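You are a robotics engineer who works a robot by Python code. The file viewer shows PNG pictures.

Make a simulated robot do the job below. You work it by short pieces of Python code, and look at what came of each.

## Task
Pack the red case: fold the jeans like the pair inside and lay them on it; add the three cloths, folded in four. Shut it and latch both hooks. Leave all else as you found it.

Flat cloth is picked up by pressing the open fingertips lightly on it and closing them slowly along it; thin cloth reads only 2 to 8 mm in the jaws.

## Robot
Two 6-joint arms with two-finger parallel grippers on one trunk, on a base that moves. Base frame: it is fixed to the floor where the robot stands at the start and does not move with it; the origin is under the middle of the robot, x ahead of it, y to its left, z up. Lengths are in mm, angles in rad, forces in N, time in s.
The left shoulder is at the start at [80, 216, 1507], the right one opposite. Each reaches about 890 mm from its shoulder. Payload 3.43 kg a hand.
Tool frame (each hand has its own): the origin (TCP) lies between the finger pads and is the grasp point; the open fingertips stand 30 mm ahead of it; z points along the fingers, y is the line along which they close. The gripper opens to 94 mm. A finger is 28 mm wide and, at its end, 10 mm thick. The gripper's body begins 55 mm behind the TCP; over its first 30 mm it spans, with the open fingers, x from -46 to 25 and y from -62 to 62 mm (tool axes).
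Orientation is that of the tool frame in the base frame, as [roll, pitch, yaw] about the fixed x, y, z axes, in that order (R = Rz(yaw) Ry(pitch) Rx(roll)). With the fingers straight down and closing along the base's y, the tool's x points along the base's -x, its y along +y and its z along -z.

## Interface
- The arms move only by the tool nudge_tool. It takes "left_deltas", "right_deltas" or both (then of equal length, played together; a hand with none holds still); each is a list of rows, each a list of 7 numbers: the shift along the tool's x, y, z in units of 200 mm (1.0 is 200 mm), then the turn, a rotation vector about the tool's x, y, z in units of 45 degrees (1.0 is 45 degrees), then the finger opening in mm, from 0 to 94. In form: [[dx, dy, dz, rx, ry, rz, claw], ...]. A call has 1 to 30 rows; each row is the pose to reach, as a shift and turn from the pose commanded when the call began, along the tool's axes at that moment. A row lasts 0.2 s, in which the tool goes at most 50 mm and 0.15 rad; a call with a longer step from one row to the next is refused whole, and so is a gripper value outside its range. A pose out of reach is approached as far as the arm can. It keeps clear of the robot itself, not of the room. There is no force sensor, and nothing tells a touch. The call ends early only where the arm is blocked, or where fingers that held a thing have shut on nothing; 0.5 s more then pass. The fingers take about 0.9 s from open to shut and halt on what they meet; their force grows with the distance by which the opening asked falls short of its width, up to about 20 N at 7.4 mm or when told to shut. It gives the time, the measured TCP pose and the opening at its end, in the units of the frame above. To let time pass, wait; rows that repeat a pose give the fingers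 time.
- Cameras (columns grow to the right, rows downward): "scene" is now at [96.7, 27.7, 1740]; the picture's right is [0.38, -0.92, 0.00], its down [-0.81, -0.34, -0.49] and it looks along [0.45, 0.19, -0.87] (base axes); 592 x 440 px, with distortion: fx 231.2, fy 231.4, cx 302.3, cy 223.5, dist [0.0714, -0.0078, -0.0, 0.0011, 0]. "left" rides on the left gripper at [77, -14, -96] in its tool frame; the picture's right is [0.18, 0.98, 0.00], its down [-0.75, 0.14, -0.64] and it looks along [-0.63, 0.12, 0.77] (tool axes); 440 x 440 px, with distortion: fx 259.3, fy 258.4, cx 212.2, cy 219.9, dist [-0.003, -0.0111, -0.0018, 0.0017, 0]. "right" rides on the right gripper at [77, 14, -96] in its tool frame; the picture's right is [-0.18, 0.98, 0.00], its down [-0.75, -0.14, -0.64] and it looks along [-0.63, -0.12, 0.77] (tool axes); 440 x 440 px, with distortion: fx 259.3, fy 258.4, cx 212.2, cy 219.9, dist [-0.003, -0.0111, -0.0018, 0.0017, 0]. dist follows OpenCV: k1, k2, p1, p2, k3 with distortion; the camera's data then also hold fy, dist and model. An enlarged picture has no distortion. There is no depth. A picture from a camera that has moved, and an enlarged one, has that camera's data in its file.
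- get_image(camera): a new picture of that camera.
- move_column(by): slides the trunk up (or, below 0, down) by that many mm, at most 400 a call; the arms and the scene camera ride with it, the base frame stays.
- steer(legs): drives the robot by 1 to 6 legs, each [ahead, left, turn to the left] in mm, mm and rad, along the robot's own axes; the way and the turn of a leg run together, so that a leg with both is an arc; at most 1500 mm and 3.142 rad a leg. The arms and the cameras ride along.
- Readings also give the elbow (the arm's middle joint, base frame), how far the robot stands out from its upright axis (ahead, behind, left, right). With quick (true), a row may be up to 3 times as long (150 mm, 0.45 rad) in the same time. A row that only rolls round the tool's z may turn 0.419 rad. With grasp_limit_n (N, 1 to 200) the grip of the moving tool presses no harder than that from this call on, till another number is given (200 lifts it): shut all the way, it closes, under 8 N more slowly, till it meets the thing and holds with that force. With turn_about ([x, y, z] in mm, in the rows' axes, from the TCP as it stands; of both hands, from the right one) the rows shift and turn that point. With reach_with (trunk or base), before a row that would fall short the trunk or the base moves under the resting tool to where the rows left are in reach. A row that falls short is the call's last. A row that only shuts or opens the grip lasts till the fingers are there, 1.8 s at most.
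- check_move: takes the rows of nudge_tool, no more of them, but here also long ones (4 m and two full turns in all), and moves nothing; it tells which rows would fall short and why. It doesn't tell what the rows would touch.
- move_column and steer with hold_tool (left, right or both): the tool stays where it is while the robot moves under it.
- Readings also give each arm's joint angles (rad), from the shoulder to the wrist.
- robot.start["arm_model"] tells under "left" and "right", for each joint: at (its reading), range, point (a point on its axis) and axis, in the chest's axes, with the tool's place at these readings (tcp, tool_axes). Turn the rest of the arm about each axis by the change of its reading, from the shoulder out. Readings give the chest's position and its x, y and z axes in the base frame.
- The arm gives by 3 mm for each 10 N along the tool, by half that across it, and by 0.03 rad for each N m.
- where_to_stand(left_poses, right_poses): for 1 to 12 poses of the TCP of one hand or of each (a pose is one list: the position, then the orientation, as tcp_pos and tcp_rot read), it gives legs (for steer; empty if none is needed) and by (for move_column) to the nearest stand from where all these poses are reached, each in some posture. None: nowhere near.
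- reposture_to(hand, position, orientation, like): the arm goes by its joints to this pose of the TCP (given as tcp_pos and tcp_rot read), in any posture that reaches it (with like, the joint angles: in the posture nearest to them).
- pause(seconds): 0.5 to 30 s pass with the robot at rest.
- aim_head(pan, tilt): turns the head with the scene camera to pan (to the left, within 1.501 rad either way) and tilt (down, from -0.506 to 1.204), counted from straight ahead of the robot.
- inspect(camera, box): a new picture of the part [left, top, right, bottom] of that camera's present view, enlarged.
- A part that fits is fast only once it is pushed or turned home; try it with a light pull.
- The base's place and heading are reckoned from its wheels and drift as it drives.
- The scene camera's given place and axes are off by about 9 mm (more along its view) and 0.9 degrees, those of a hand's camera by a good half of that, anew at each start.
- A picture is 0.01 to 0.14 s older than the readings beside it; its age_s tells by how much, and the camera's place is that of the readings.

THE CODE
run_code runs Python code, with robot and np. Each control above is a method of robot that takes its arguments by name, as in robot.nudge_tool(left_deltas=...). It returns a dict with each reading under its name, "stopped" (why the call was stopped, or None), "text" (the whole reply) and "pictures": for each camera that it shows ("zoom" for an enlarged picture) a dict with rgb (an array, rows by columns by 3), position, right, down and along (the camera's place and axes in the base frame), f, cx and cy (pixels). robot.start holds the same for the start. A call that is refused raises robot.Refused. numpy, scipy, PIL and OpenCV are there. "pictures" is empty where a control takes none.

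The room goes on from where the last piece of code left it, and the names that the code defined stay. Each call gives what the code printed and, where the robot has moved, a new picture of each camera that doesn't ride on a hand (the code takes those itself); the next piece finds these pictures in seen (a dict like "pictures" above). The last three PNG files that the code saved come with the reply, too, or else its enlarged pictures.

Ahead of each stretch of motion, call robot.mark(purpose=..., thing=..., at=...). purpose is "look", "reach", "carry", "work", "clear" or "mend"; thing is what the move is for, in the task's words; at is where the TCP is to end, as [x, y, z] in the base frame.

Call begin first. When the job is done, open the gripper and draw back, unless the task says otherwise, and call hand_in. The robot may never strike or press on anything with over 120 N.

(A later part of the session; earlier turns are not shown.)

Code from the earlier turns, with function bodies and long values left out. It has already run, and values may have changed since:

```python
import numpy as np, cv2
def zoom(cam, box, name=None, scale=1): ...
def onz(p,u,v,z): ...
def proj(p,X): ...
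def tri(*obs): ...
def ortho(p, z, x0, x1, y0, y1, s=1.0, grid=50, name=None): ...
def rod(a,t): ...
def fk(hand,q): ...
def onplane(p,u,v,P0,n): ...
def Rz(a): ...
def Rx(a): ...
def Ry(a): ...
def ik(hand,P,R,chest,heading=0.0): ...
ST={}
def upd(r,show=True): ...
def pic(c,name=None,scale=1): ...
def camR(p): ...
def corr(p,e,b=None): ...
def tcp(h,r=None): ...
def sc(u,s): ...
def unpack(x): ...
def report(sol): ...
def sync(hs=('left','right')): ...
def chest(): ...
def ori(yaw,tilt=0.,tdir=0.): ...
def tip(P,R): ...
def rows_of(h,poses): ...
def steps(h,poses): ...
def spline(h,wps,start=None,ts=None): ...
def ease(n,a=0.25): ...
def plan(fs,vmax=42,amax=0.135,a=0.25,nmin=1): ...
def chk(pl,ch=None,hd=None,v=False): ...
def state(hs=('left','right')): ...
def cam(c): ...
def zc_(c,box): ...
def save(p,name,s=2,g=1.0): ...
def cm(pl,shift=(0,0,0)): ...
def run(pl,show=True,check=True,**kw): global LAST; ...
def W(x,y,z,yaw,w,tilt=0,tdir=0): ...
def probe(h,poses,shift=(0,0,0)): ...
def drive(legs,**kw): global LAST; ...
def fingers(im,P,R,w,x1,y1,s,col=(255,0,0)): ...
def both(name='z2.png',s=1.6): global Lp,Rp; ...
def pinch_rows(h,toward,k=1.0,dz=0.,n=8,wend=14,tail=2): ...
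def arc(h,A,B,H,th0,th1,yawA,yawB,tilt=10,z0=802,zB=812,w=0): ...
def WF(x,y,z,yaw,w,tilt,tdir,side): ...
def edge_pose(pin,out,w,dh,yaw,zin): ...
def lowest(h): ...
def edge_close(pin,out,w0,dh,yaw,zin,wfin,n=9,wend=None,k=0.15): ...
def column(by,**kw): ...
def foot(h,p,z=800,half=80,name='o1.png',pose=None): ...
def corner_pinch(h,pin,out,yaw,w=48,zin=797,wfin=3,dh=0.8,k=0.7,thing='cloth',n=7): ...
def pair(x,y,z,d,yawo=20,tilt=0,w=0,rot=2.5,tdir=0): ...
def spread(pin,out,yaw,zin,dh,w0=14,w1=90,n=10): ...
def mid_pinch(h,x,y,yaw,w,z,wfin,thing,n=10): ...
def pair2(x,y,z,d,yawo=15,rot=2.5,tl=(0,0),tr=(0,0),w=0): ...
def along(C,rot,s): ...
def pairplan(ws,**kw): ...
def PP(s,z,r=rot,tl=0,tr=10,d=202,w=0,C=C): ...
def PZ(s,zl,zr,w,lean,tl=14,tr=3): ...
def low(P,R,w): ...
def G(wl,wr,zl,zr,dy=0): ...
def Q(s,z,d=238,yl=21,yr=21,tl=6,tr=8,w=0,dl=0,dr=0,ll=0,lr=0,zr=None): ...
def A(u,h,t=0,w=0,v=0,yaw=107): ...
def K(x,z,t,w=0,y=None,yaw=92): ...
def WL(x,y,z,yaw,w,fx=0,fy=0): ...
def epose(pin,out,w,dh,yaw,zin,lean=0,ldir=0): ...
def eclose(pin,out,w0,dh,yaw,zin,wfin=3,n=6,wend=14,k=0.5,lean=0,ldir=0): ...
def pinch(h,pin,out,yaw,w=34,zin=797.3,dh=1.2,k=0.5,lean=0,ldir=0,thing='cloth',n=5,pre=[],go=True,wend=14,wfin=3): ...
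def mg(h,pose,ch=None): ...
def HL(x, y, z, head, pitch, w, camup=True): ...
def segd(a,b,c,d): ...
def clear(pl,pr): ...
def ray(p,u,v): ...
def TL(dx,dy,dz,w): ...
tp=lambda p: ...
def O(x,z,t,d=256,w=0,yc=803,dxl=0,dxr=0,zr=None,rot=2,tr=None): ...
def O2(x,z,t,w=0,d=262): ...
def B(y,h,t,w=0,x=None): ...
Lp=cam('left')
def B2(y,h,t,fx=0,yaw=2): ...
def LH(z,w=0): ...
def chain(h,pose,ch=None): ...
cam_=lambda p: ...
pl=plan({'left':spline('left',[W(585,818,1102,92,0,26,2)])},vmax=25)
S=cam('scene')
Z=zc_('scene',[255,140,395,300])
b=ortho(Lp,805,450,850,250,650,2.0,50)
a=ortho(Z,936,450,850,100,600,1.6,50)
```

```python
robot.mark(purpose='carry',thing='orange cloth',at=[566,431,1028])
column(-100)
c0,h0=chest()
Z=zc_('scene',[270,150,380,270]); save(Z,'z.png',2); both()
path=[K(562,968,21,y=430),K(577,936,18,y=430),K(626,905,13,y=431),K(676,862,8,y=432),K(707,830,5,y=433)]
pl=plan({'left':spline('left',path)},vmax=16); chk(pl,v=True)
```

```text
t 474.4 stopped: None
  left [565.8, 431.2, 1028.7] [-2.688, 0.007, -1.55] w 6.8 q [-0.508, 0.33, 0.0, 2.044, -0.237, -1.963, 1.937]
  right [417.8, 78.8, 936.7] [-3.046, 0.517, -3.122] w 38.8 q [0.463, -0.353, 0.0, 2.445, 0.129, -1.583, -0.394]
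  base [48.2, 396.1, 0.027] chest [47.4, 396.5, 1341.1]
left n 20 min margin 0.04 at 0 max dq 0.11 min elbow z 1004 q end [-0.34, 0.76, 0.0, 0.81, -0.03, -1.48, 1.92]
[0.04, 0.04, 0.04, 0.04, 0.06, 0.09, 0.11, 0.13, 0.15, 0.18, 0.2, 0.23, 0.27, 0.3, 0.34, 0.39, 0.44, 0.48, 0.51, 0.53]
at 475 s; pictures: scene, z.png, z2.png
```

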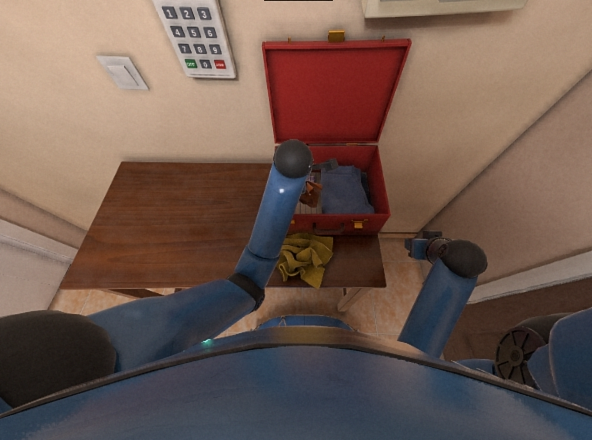

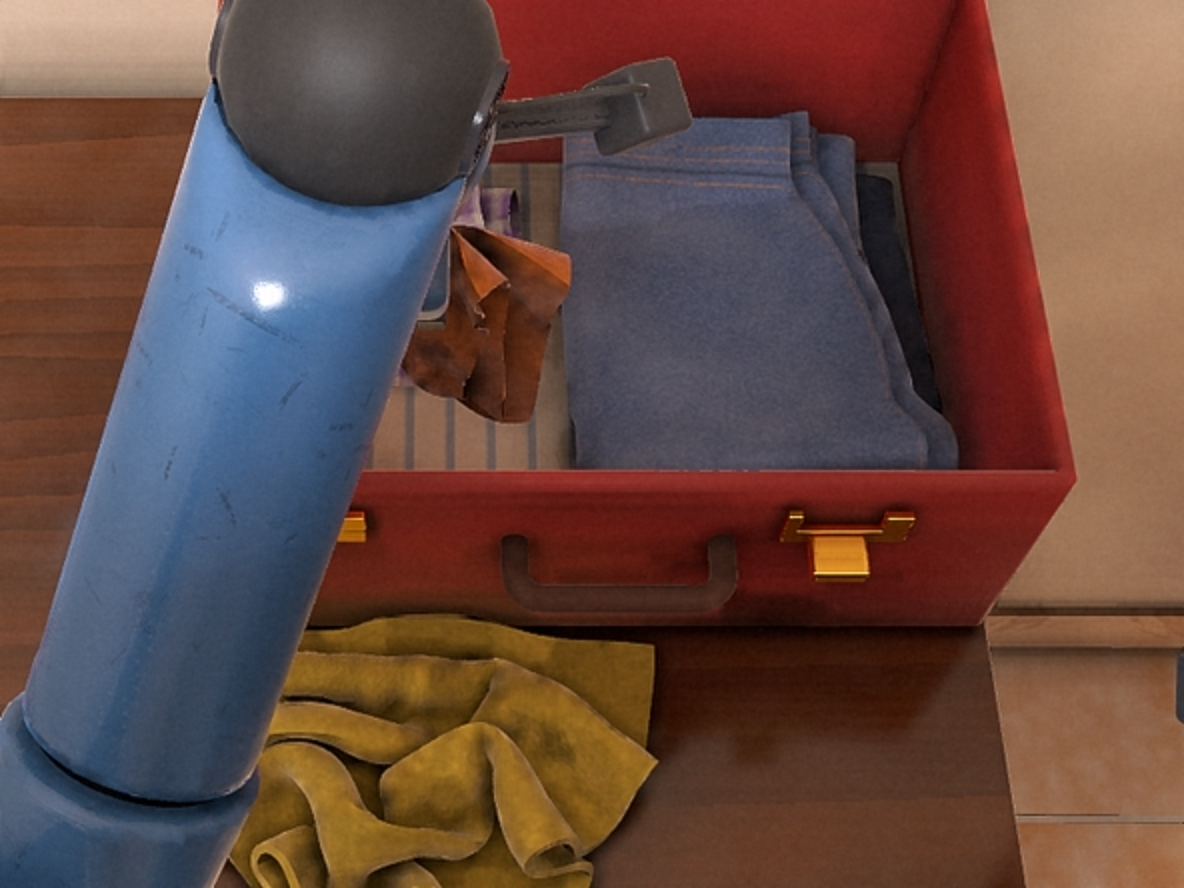

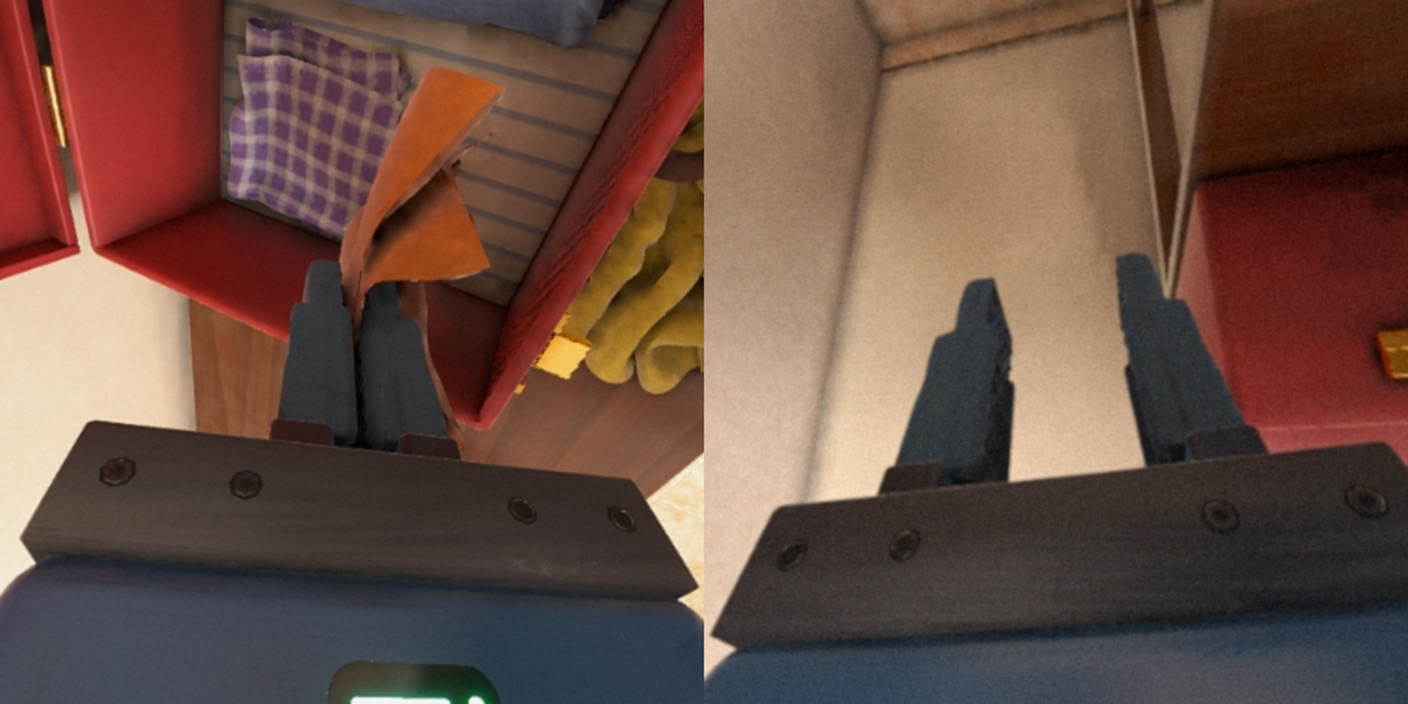

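```python
path=[K(563,968,21,y=428),K(577,936,18,y=427),K(626,905,13,y=428),K(676,863,8,y=429),K(705,833,4,y=430)]
pl=plan({'left':spline('left',path)},vmax=17); chk(pl)
robot.mark(purpose='carry',thing='orange cloth',at=list(pl['left'][-1][0]))
run(pl)
Z=zc_('scene',[270,140,380,260]); save(Z,'z.png',2); both()
```

```text
left n 19 min margin 0.04 at 0 max dq 0.11 min elbow z 1005 q end [-0.34, 0.77, 0.0, 0.79, -0.02, -1.5, 1.92]
left tcp [702.3 430.8 862. ] err [-0.6  0.9 -0.9] rot err 0.005 w 6.8 t 479.7
at 480 s; pictures: scene, z.png, z2.png
```

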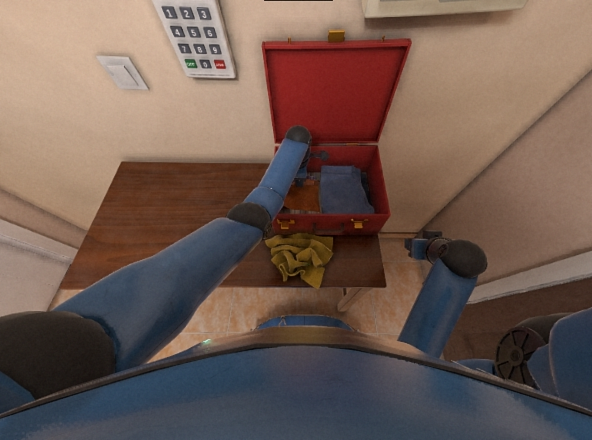

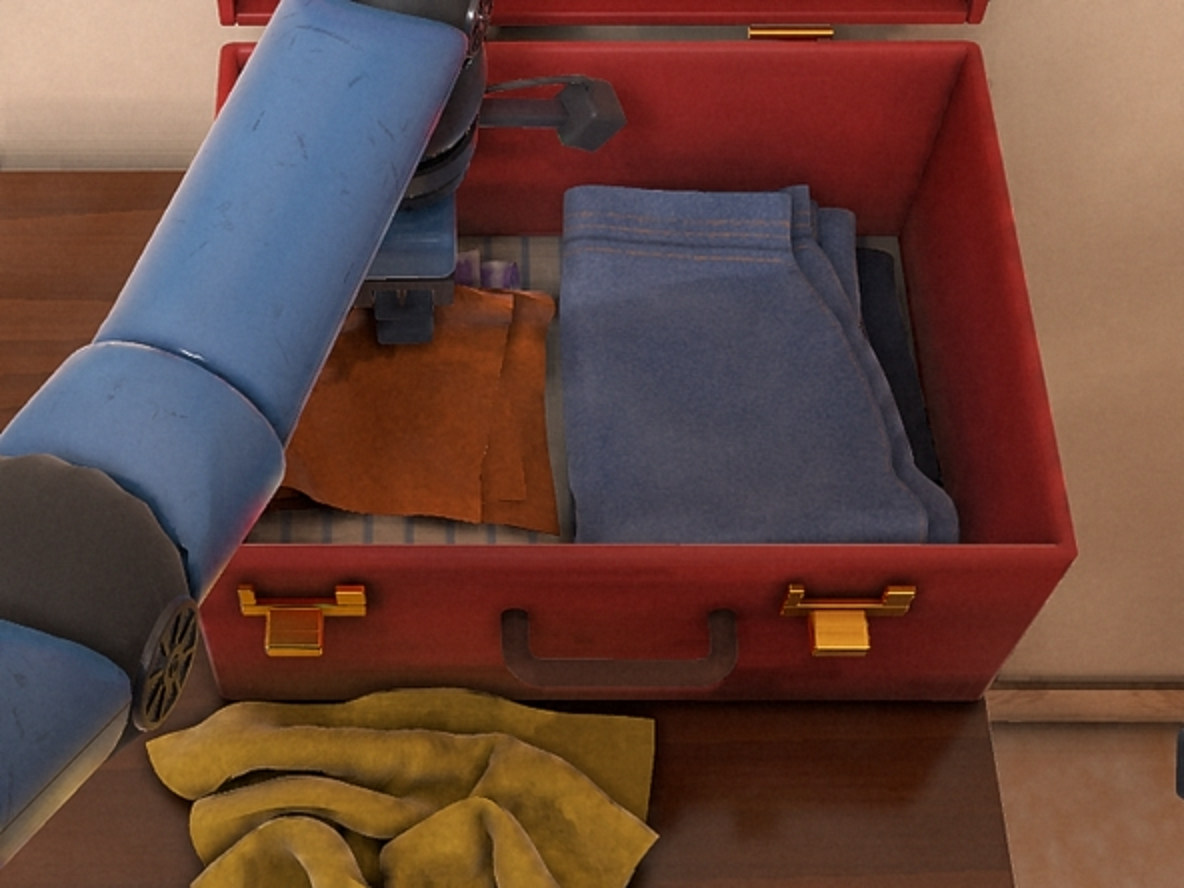

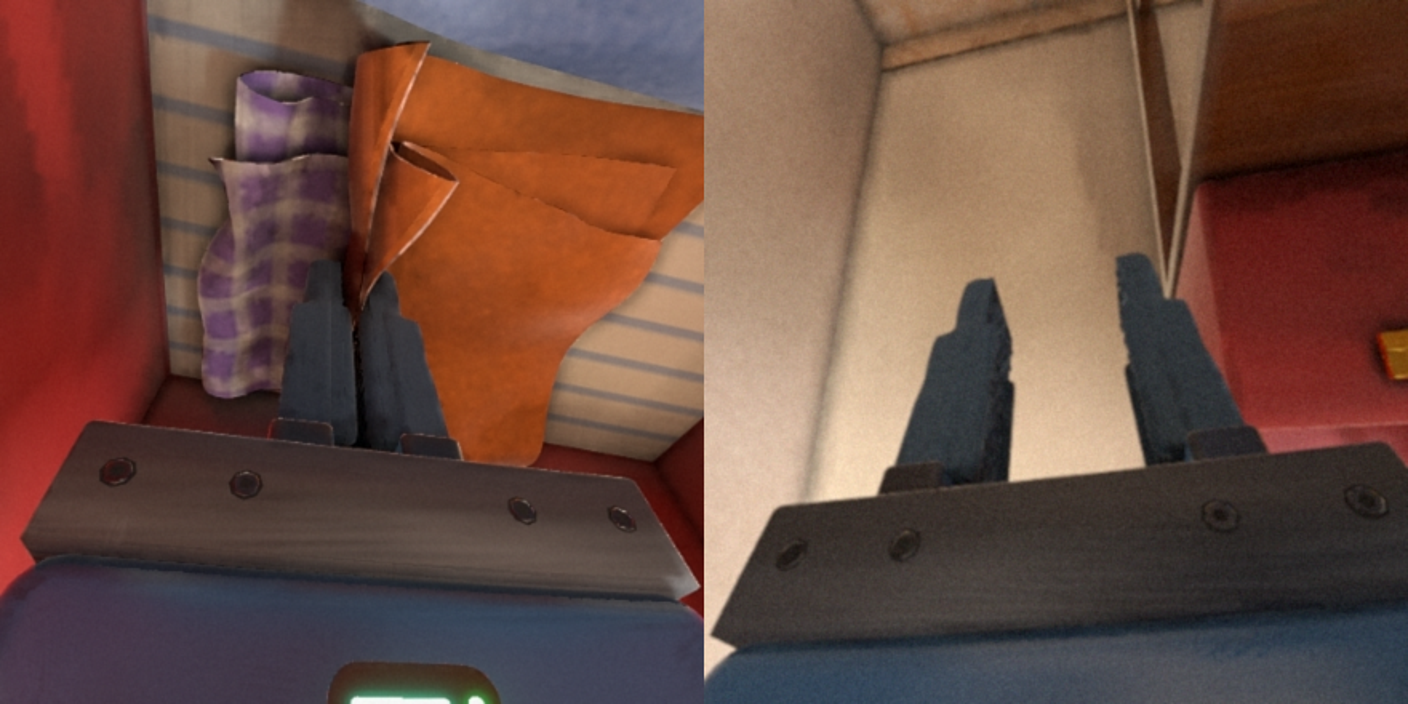

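```python
state()
Z=zc_('scene',[275,165,330,220]); both()
a=ortho(Z,810,520,800,320,540,3.0,20); b=ortho(Lp,812,520,800,320,540,3.0,20)
save(np.hstack([a,b]),'o1.png',1)
```

```text
left tcp [702.3 430.8 862. ] err [-0.6  0.9 -0.9] rot err 0.005 w 6.8 t 479.7
right tcp [417.8  78.9 936. ] err [ 0.   0.1 -0.7] rot err 0.002 w 38.8 t 479.7
at 480 s; pictures: z2.png, o1.png
```

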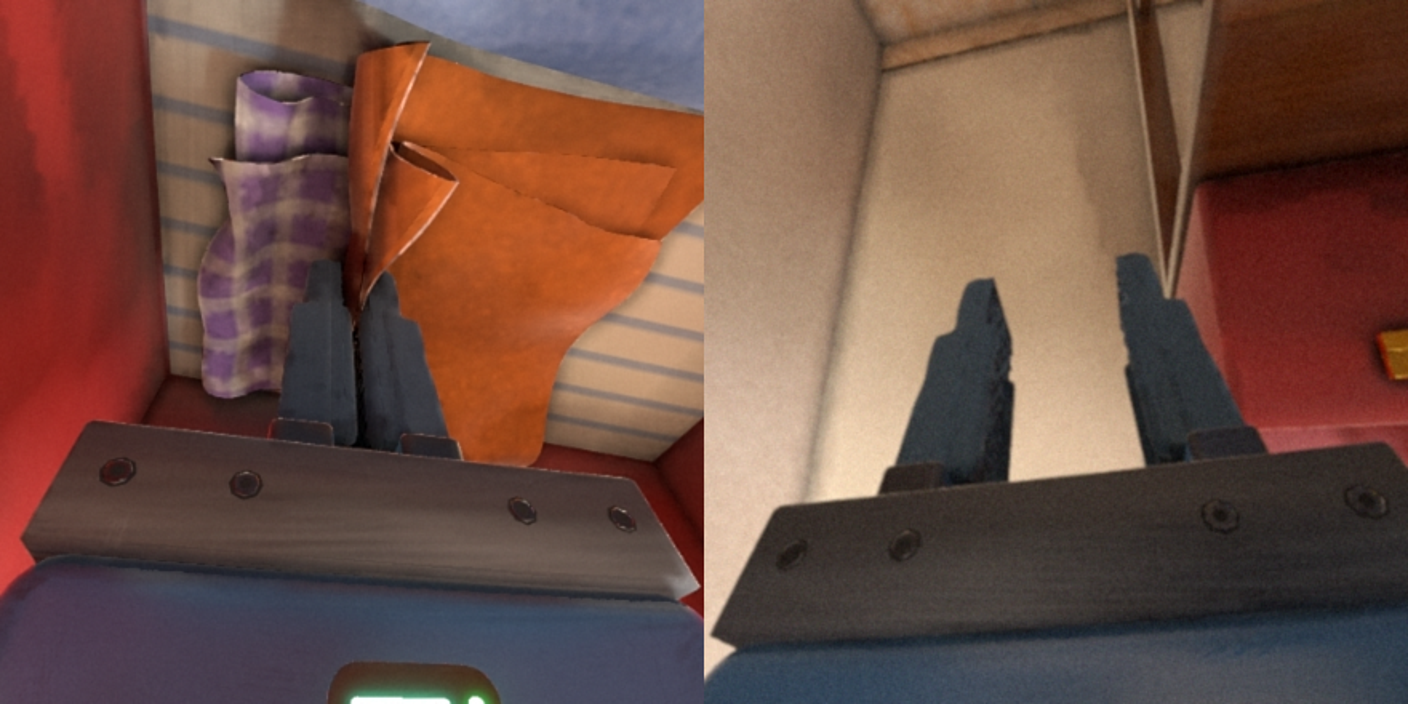

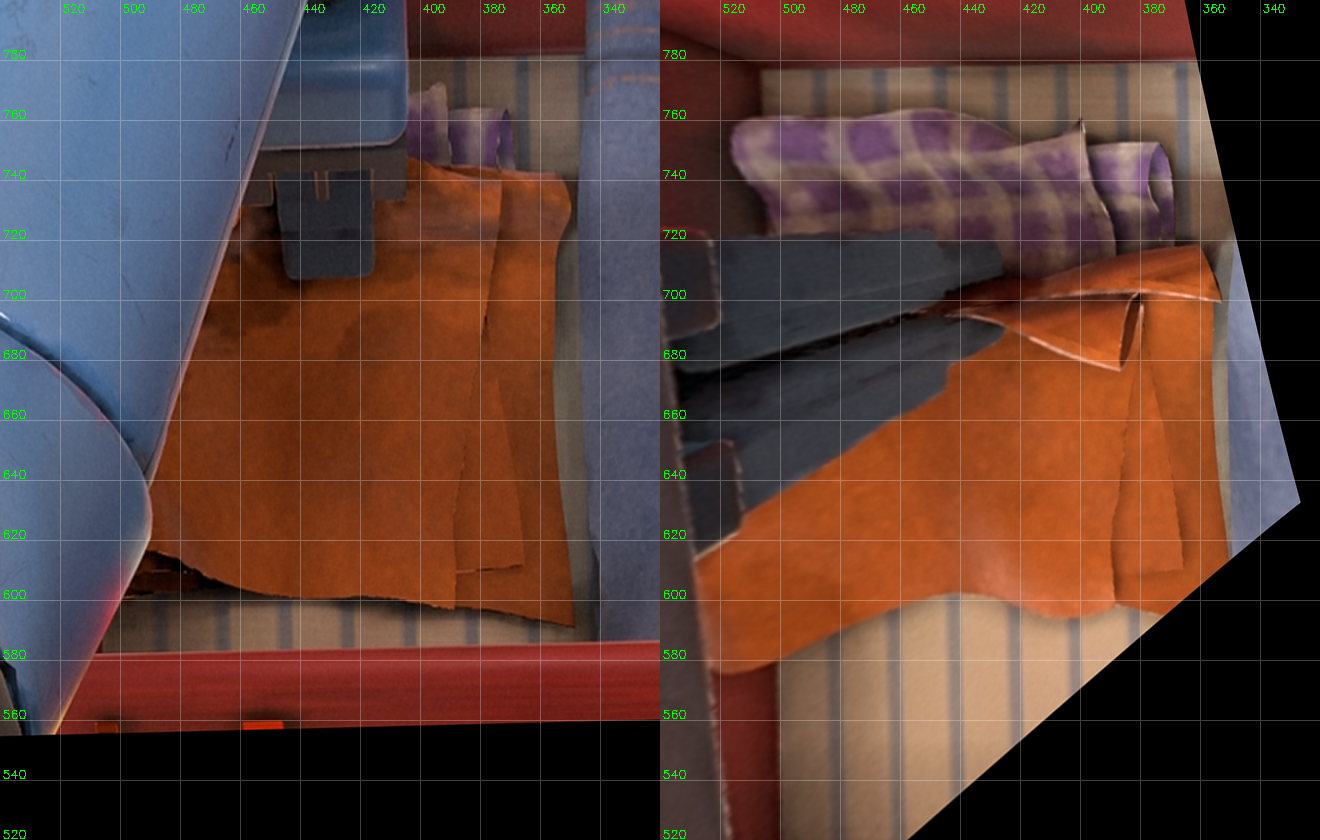

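```python
c0,h0=chest()
rows=[K(708,830,4,0,y=430),K(711,827,4,14,y=430),K(713,827,5,26,y=430),K(717,828,7,26,y=430)]
a=plan({'left':spline('left',[K(736,830,15,26,y=429),K(752,834,23,26,y=428),K(748,860,24,30,y=428),K(690,905,14,40,y=428)],start=rows[-1])},vmax=200,amax=1,nmin=11)
pl={'left':rows+a['left']}
print(steps('left',pl['left'])); chk(pl)
def body(p):
    P,R,w=p; pts=np.array([P+R@[x,y,z] for x in(-46,25) for y in(-62,62) for z in(-55,-85)]); return pts
print([ (round(body(p)[:,0].max()),round(body(p)[np.argmax(body(p)[:,0]),2]),min(low(*p))) for p in pl['left']])
robot.mark(purpose='clear',thing='orange cloth',at=list(pl['left'][-1][0]))
run(pl)
Z=zc_('scene',[275,165,330,220]); both()
a=ortho(Z,812,520,800,320,540,3.0,20); b=ortho(Lp,814,520,800,320,540,3.0,20)
save(np.hstack([a,b]),'o1.png',1)
```

```text
(np.float64(21.047109099900446), 0.0665000008286339)
left n 15 min margin 0.32 at 14 max dq 0.11 min elbow z 1061 q end [-0.38, 0.59, 0.0, 1.32, -0.09, -1.69, 1.94]
[(765, 919, np.float64(829.3)), (768, 916, np.float64(825.8)), (768, 917, np.float64(825.0)), (769, 920, np.float64(825.2)), (770, 921, np.float64(824.9)), (772, 924, np.float64(824.4)), (775, 928, np.float64(824.1)), (777, 932, np.float64(824.0)), (777, 936, np.float64(824.7)), (774, 952, np.float64(839.4)), (769, 970, np.float64(858.1)), (762, 983, np.float64(873.3)), (749, 994, np.float64(886.7)), (737, 1000, np.float64(894.5)), (730, 1002, np.float64(897.7))]
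left tcp [682.5 427.9 933.8] err [-0.2  0.2 -0.3] rot err 0.003 w 39.9 t 483.2
at 483 s; pictures: scene, z2.png, o1.png
```

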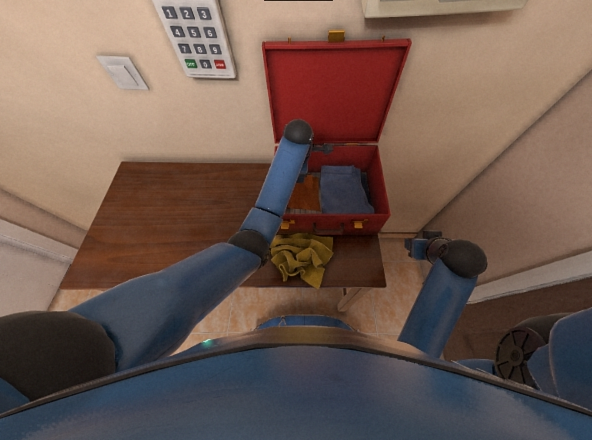

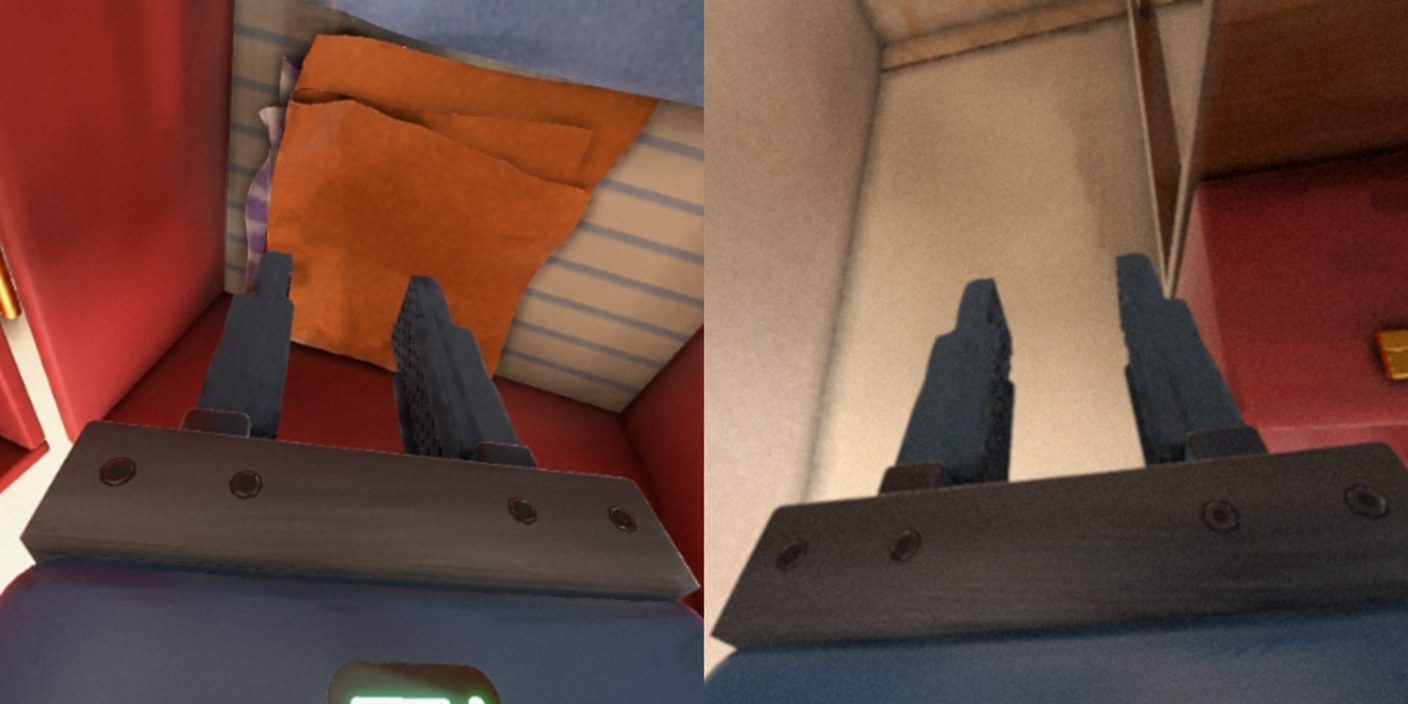

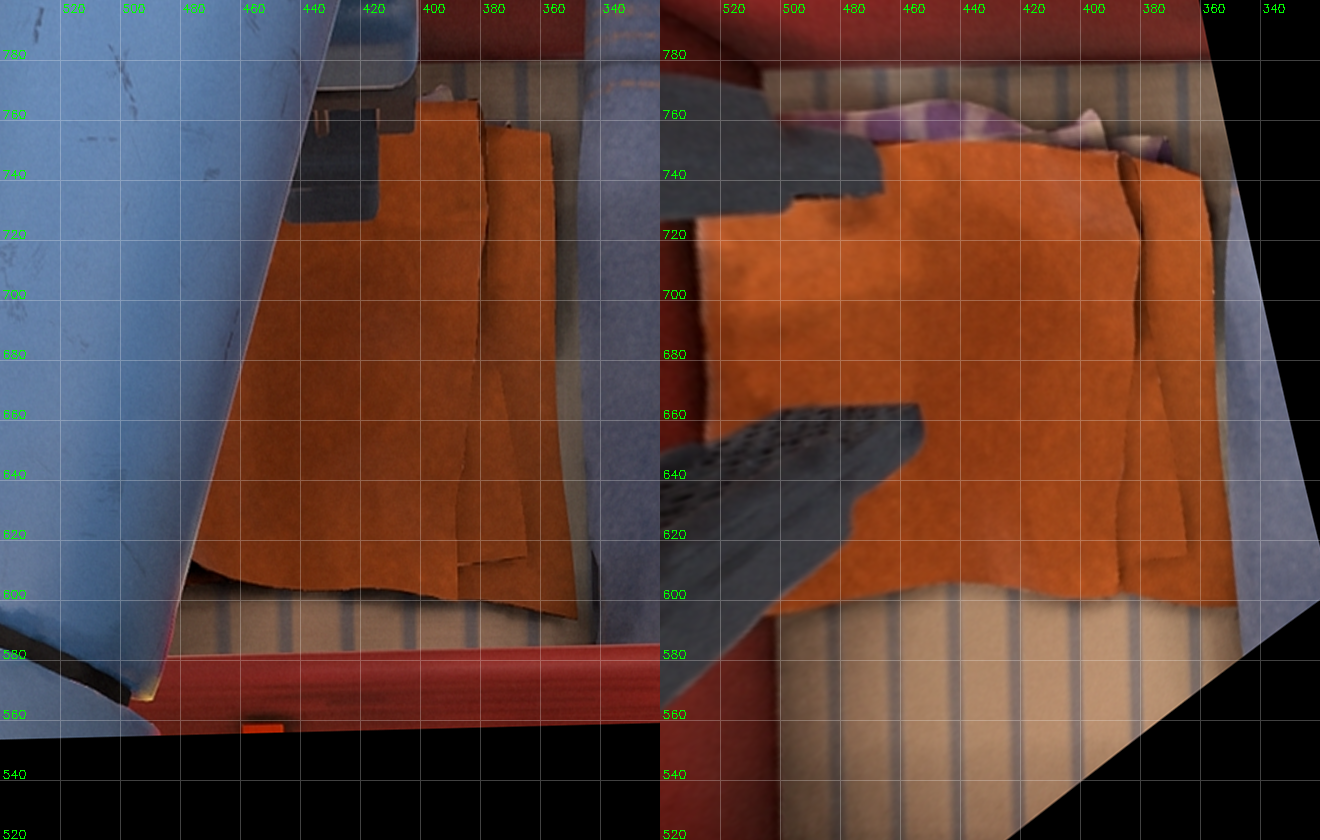

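```python
pl=plan({'left':spline('left',[K(668,850,4,56,y=410),K(666,826,0,56,y=409),K(666,814,0,56,y=409)])},vmax=22); chk(pl)
robot.mark(purpose='reach',thing='orange cloth',at=list(pl['left'][-1][0]))
run(pl); print(lowest('left'))
Z=zc_('scene',[275,165,330,220]); both()
a=ortho(Z,812,520,800,320,540,3.0,20); b=ortho(Lp,814,520,800,320,540,3.0,20)
save(np.hstack([a,b]),'o1.png',1)
```

```text
left n 6 min margin 0.32 at 0 max dq 0.14 min elbow z 1062 q end [-0.38, 0.71, 0.0, 0.84, 0.0, -1.55, 1.97]
left tcp [665.9 409.4 844.6] err [-0.1  0.4  0.6] rot err 0.004 w 55.5 t 484.9
[814.7, 814.5]
at 485 s; pictures: scene, z2.png, o1.png
```

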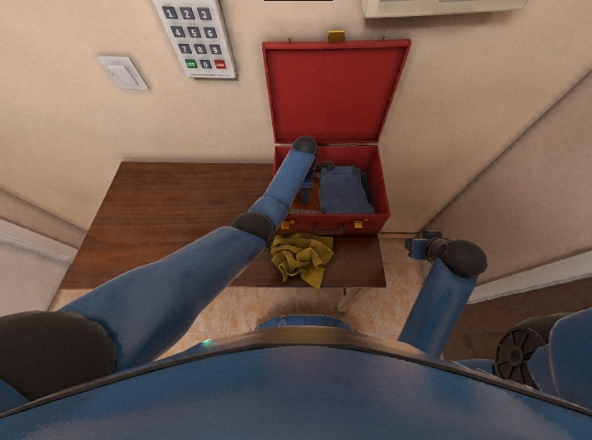

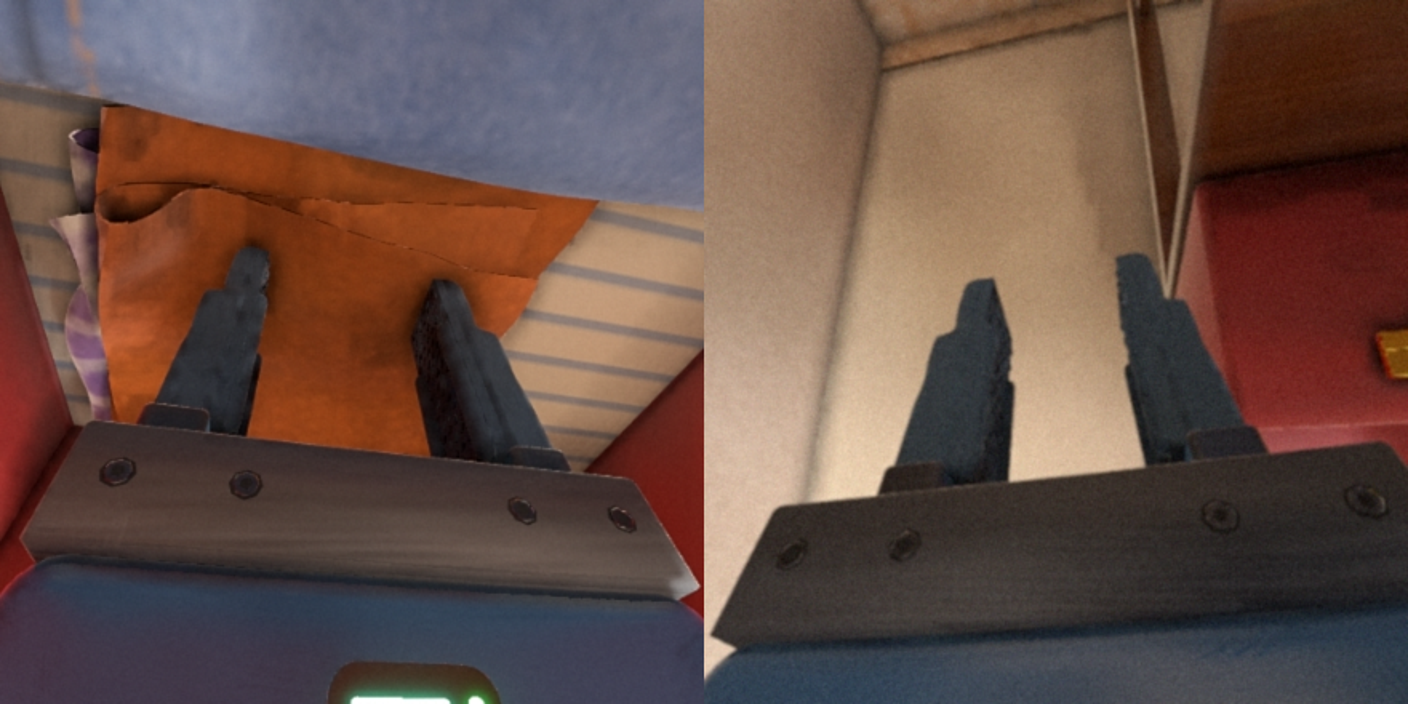

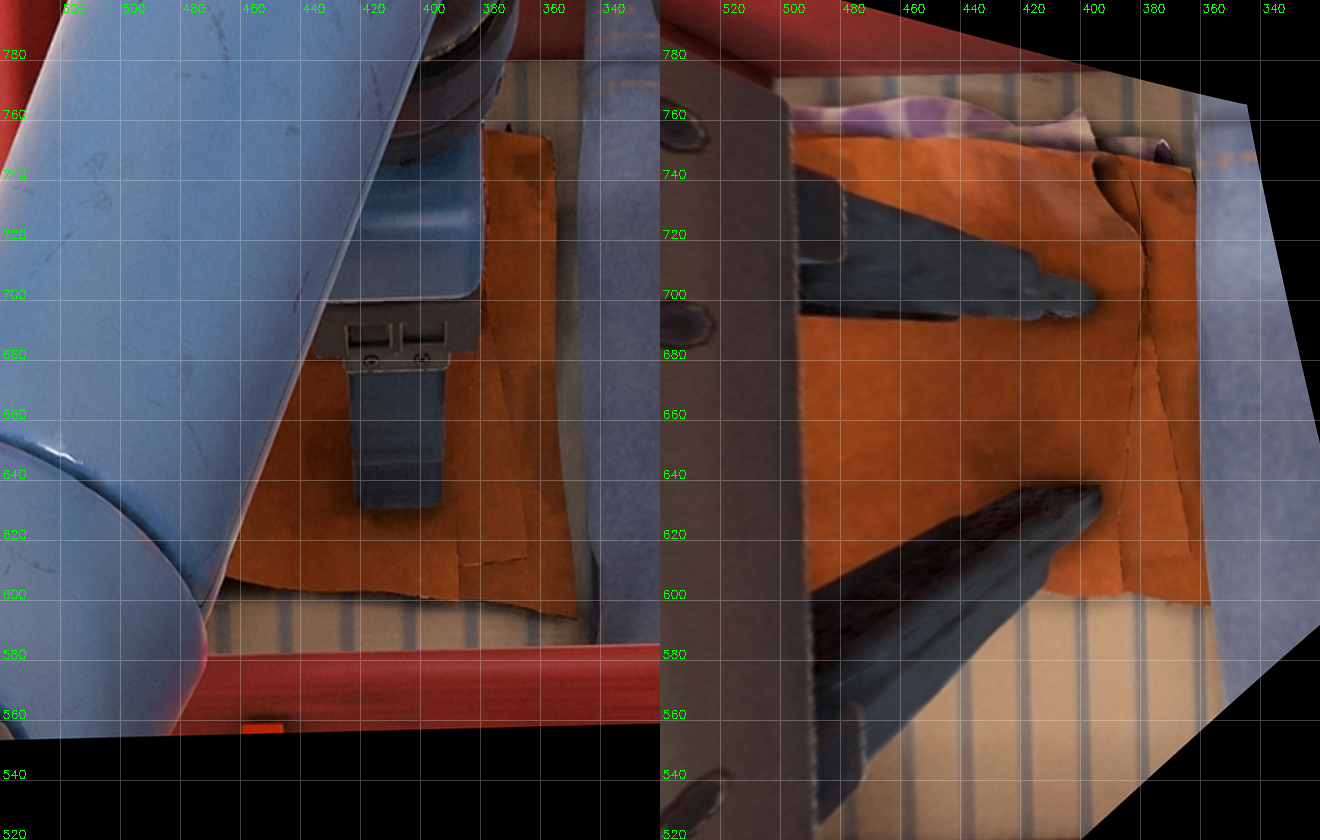

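```python
pl={'left':[K(666,812.5,0,56,y=408),K(666,812.3,0,56,y=404),K(666,812.3,0,56,y=399),K(666,812.3,0,56,y=395)]}
robot.mark(purpose='work',thing='orange cloth',at=list(pl['left'][-1][0]))
run(pl); print(lowest('left'))
Z=zc_('scene',[275,165,330,220]); both()
a=ortho(Z,812,520,800,320,540,3.0,20); b=ortho(Lp,814,520,800,320,540,3.0,20)
save(np.hstack([a,b]),'o1.png',1)
```

```text
left tcp [666.  396.7 843.9] err [0.  1.7 1.6] rot err 0.002 w 55.5 t 486.0
[813.9, 813.9]
at 486 s; pictures: scene, z2.png, o1.png
```

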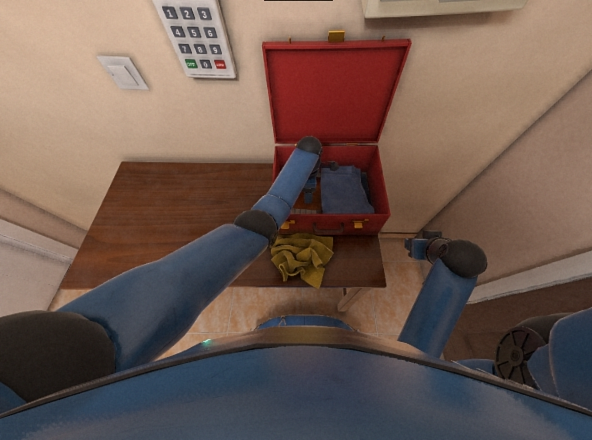

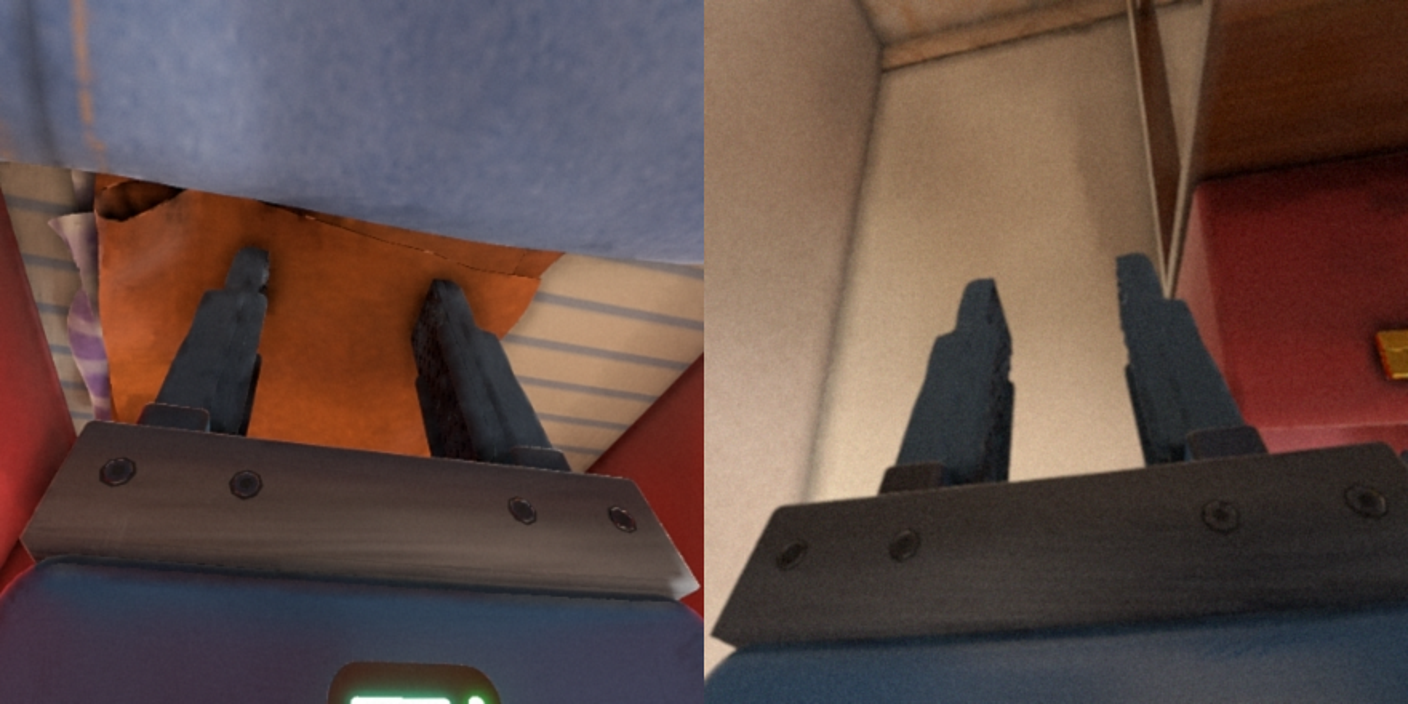

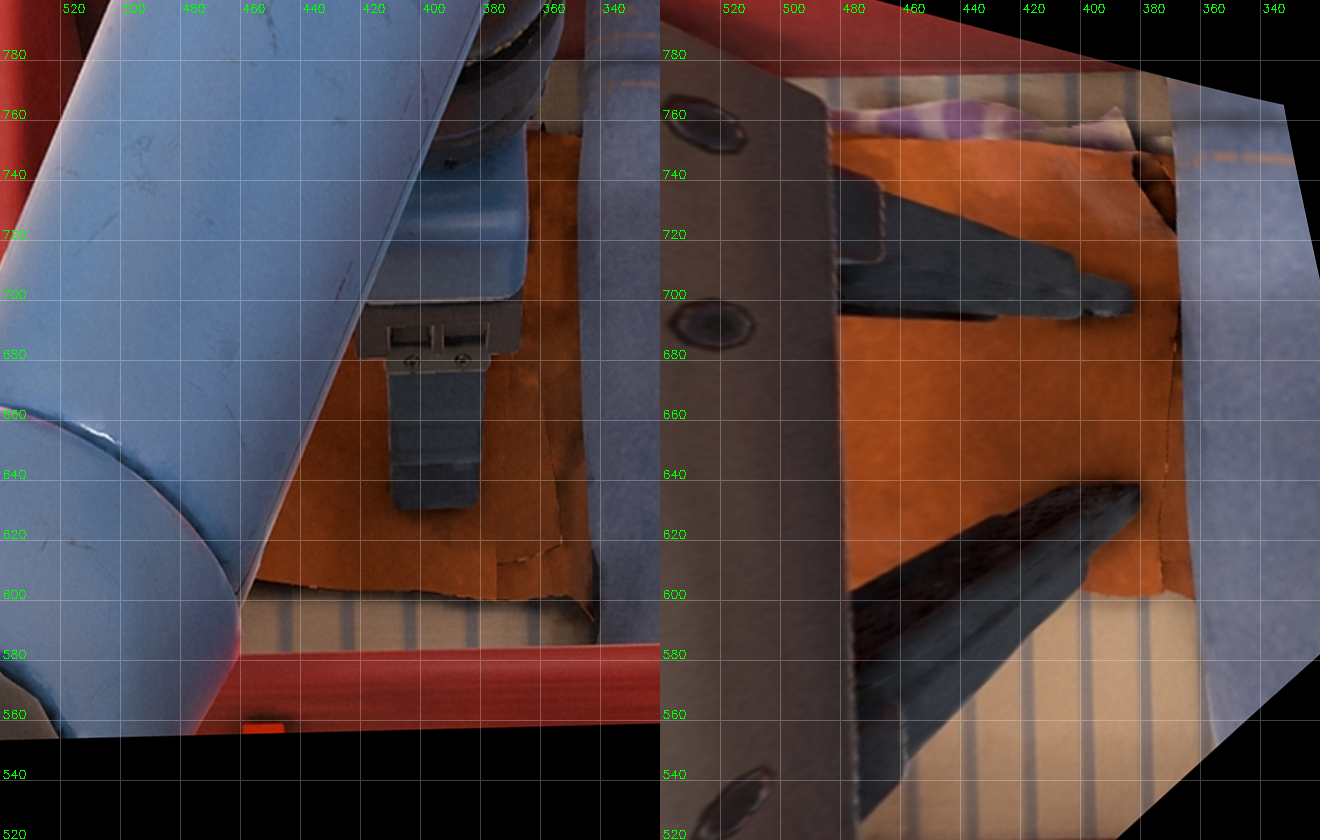

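```python
def KL(x,y,z,w,fy,fx=0): return WL(x,y,z,92,w,fx,fy)
rows=[K(666,812.8,0,56,y=399),K(666,813,0,56,y=403),K(666,818,0,56,y=403.5)]
a=plan({'left':spline('left',[KL(668,408,845,62,3),KL(672,455,872,80,22)],start=rows[-1])},vmax=200,amax=1,nmin=6)
pl={'left':rows+a['left']}; print(steps('left',pl['left'])); chk(pl)
print([(round(body(p)[:,1].max()),round(body(p)[np.argmax(body(p)[:,1]),2])) for p in pl['left']])
robot.mark(purpose='work',thing='orange cloth',at=list(pl['left'][-1][0]))
run(pl)
Z=zc_('scene',[275,165,330,220]); both()
a=ortho(Z,812,520,800,320,540,3.0,20); b=ortho(Lp,816,520,800,320,540,3.0,20)
save(np.hstack([a,b]),'o1.png',1)
```

```text
(np.float64(17.60585659453204), 0.08501681361268712)
left n 9 min margin 0.25 at 7 max dq 0.08 min elbow z 1093 q end [-0.45, 0.8, 0.0, 0.81, -0.36, -1.76, 1.99]
[(447, 898), (451, 898), (452, 903), (451, 919), (451, 939), (453, 951), (457, 961), (464, 967), (468, 969)]
left tcp [671.6 444.2 899.1] err [-0.4  0.4 -0.7] rot err 0.002 w 80.9 t 488.5
at 489 s; pictures: scene, z2.png, o1.png
```

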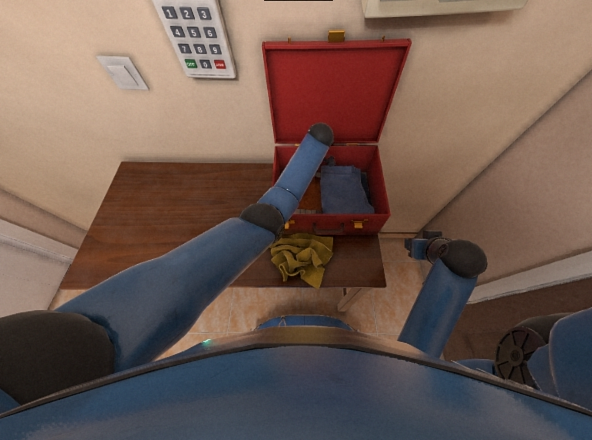

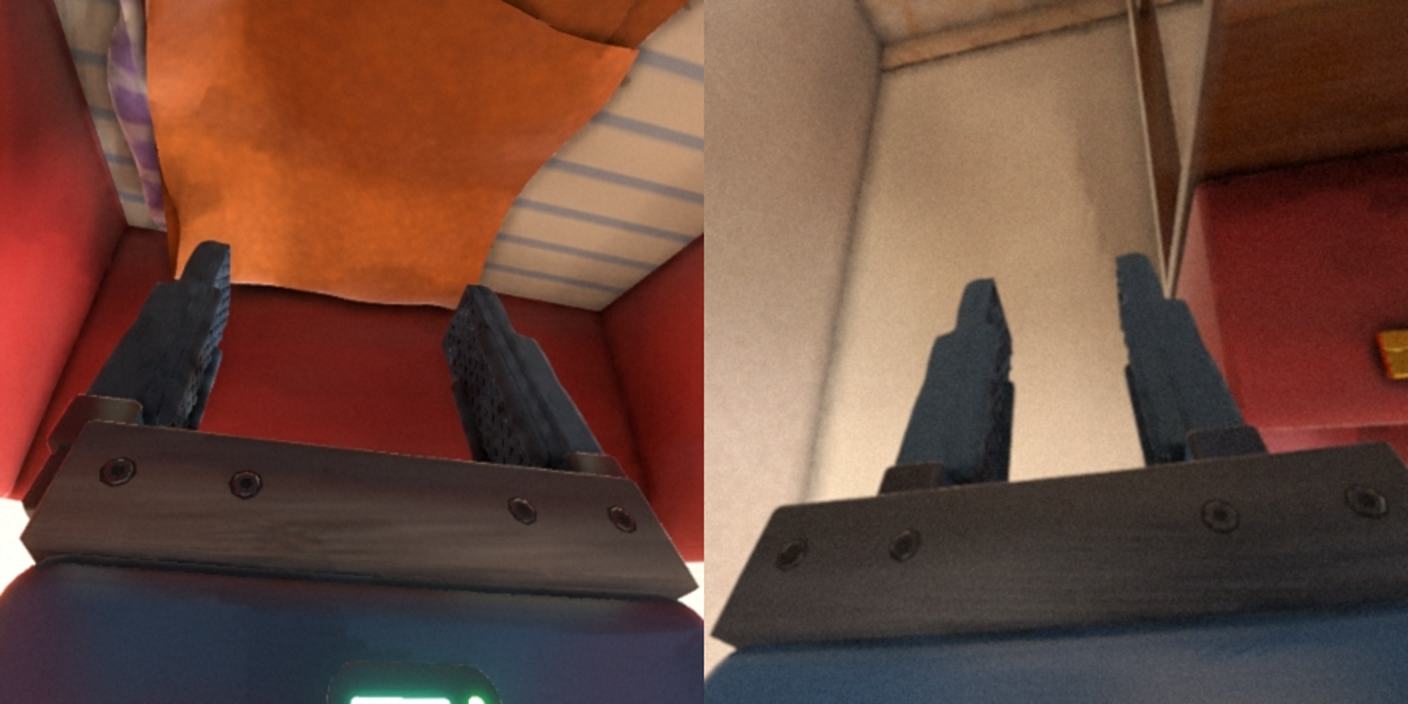

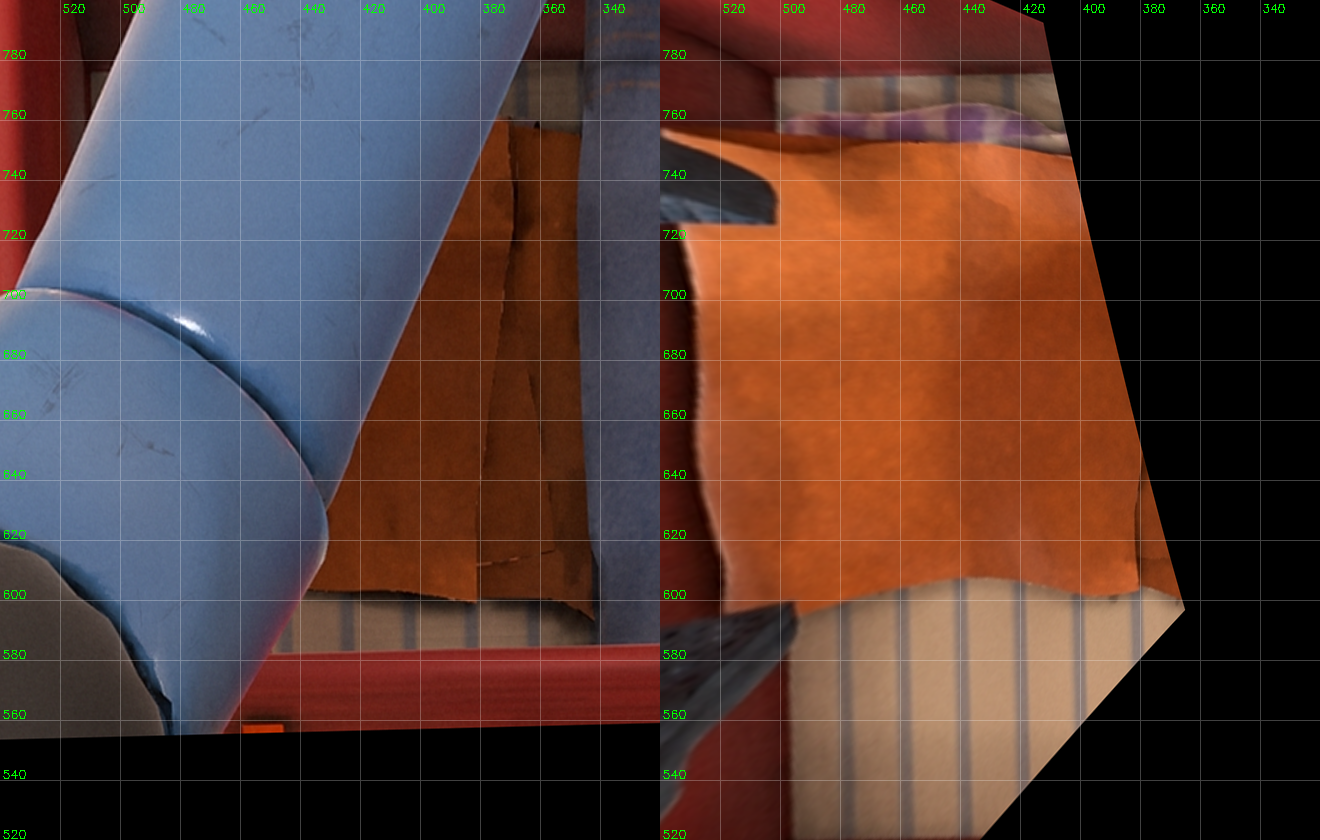

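```python
def KS(y,zl,fy,w=72,x=679):
    p=KL(x,y,820,w,fy); dz=zl-min(low(*p)); return KL(x,y,820+dz,w,fy)
pl=plan({'left':spline('left',[KS(484,848,22),KS(489,828,22),KS(487,818.5,22),KS(470,818,19),KS(445,818,12),KS(428,819,7)])},vmax=11); chk(pl)
print([(round(body(p)[:,1].max()),round(tp(p)[1]),min(low(*p))) for p in pl['left']])
robot.mark(purpose='work',thing='orange cloth',at=list(pl['left'][-1][0]))
run(pl); print(lowest('left'))
Z=zc_('scene',[275,165,330,220]); both()
a=ortho(Z,812,520,800,320,540,3.0,20); b=ortho(Lp,816,520,800,320,540,3.0,20)
save(np.hstack([a,b]),'o1.png',1)
```

```text
left n 17 min margin 0.25 at 0 max dq 0.05 min elbow z 1109 q end [-0.39, 0.79, 0.0, 0.72, -0.11, -1.55, 1.98]
[(471, 458, np.float64(865.4)), (477, 464, np.float64(863.6)), (484, 471, np.float64(860.1)), (492, 479, np.float64(854.2)), (497, 484, np.float64(847.3)), (500, 488, np.float64(837.7)), (502, 489, np.float64(827.0)), (499, 486, np.float64(818.4)), (491, 474, np.float64(818.1)), (485, 465, np.float64(817.9)), (481, 458, np.float64(817.8)), (478, 451, np.float64(817.8)), (474, 445, np.float64(818.0)), (471, 438, np.float64(818.3)), (468, 433, np.float64(818.6)), (466, 430, np.float64(818.9)), (465, 428, np.float64(819.0))]
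left tcp [679.  424.7 849.9] err [ 0.   0.4 -0.8] rot err 0.002 w 71.1 t 492.3
[819.9, 820.3]
at 492 s; pictures: scene, z2.png, o1.png
```

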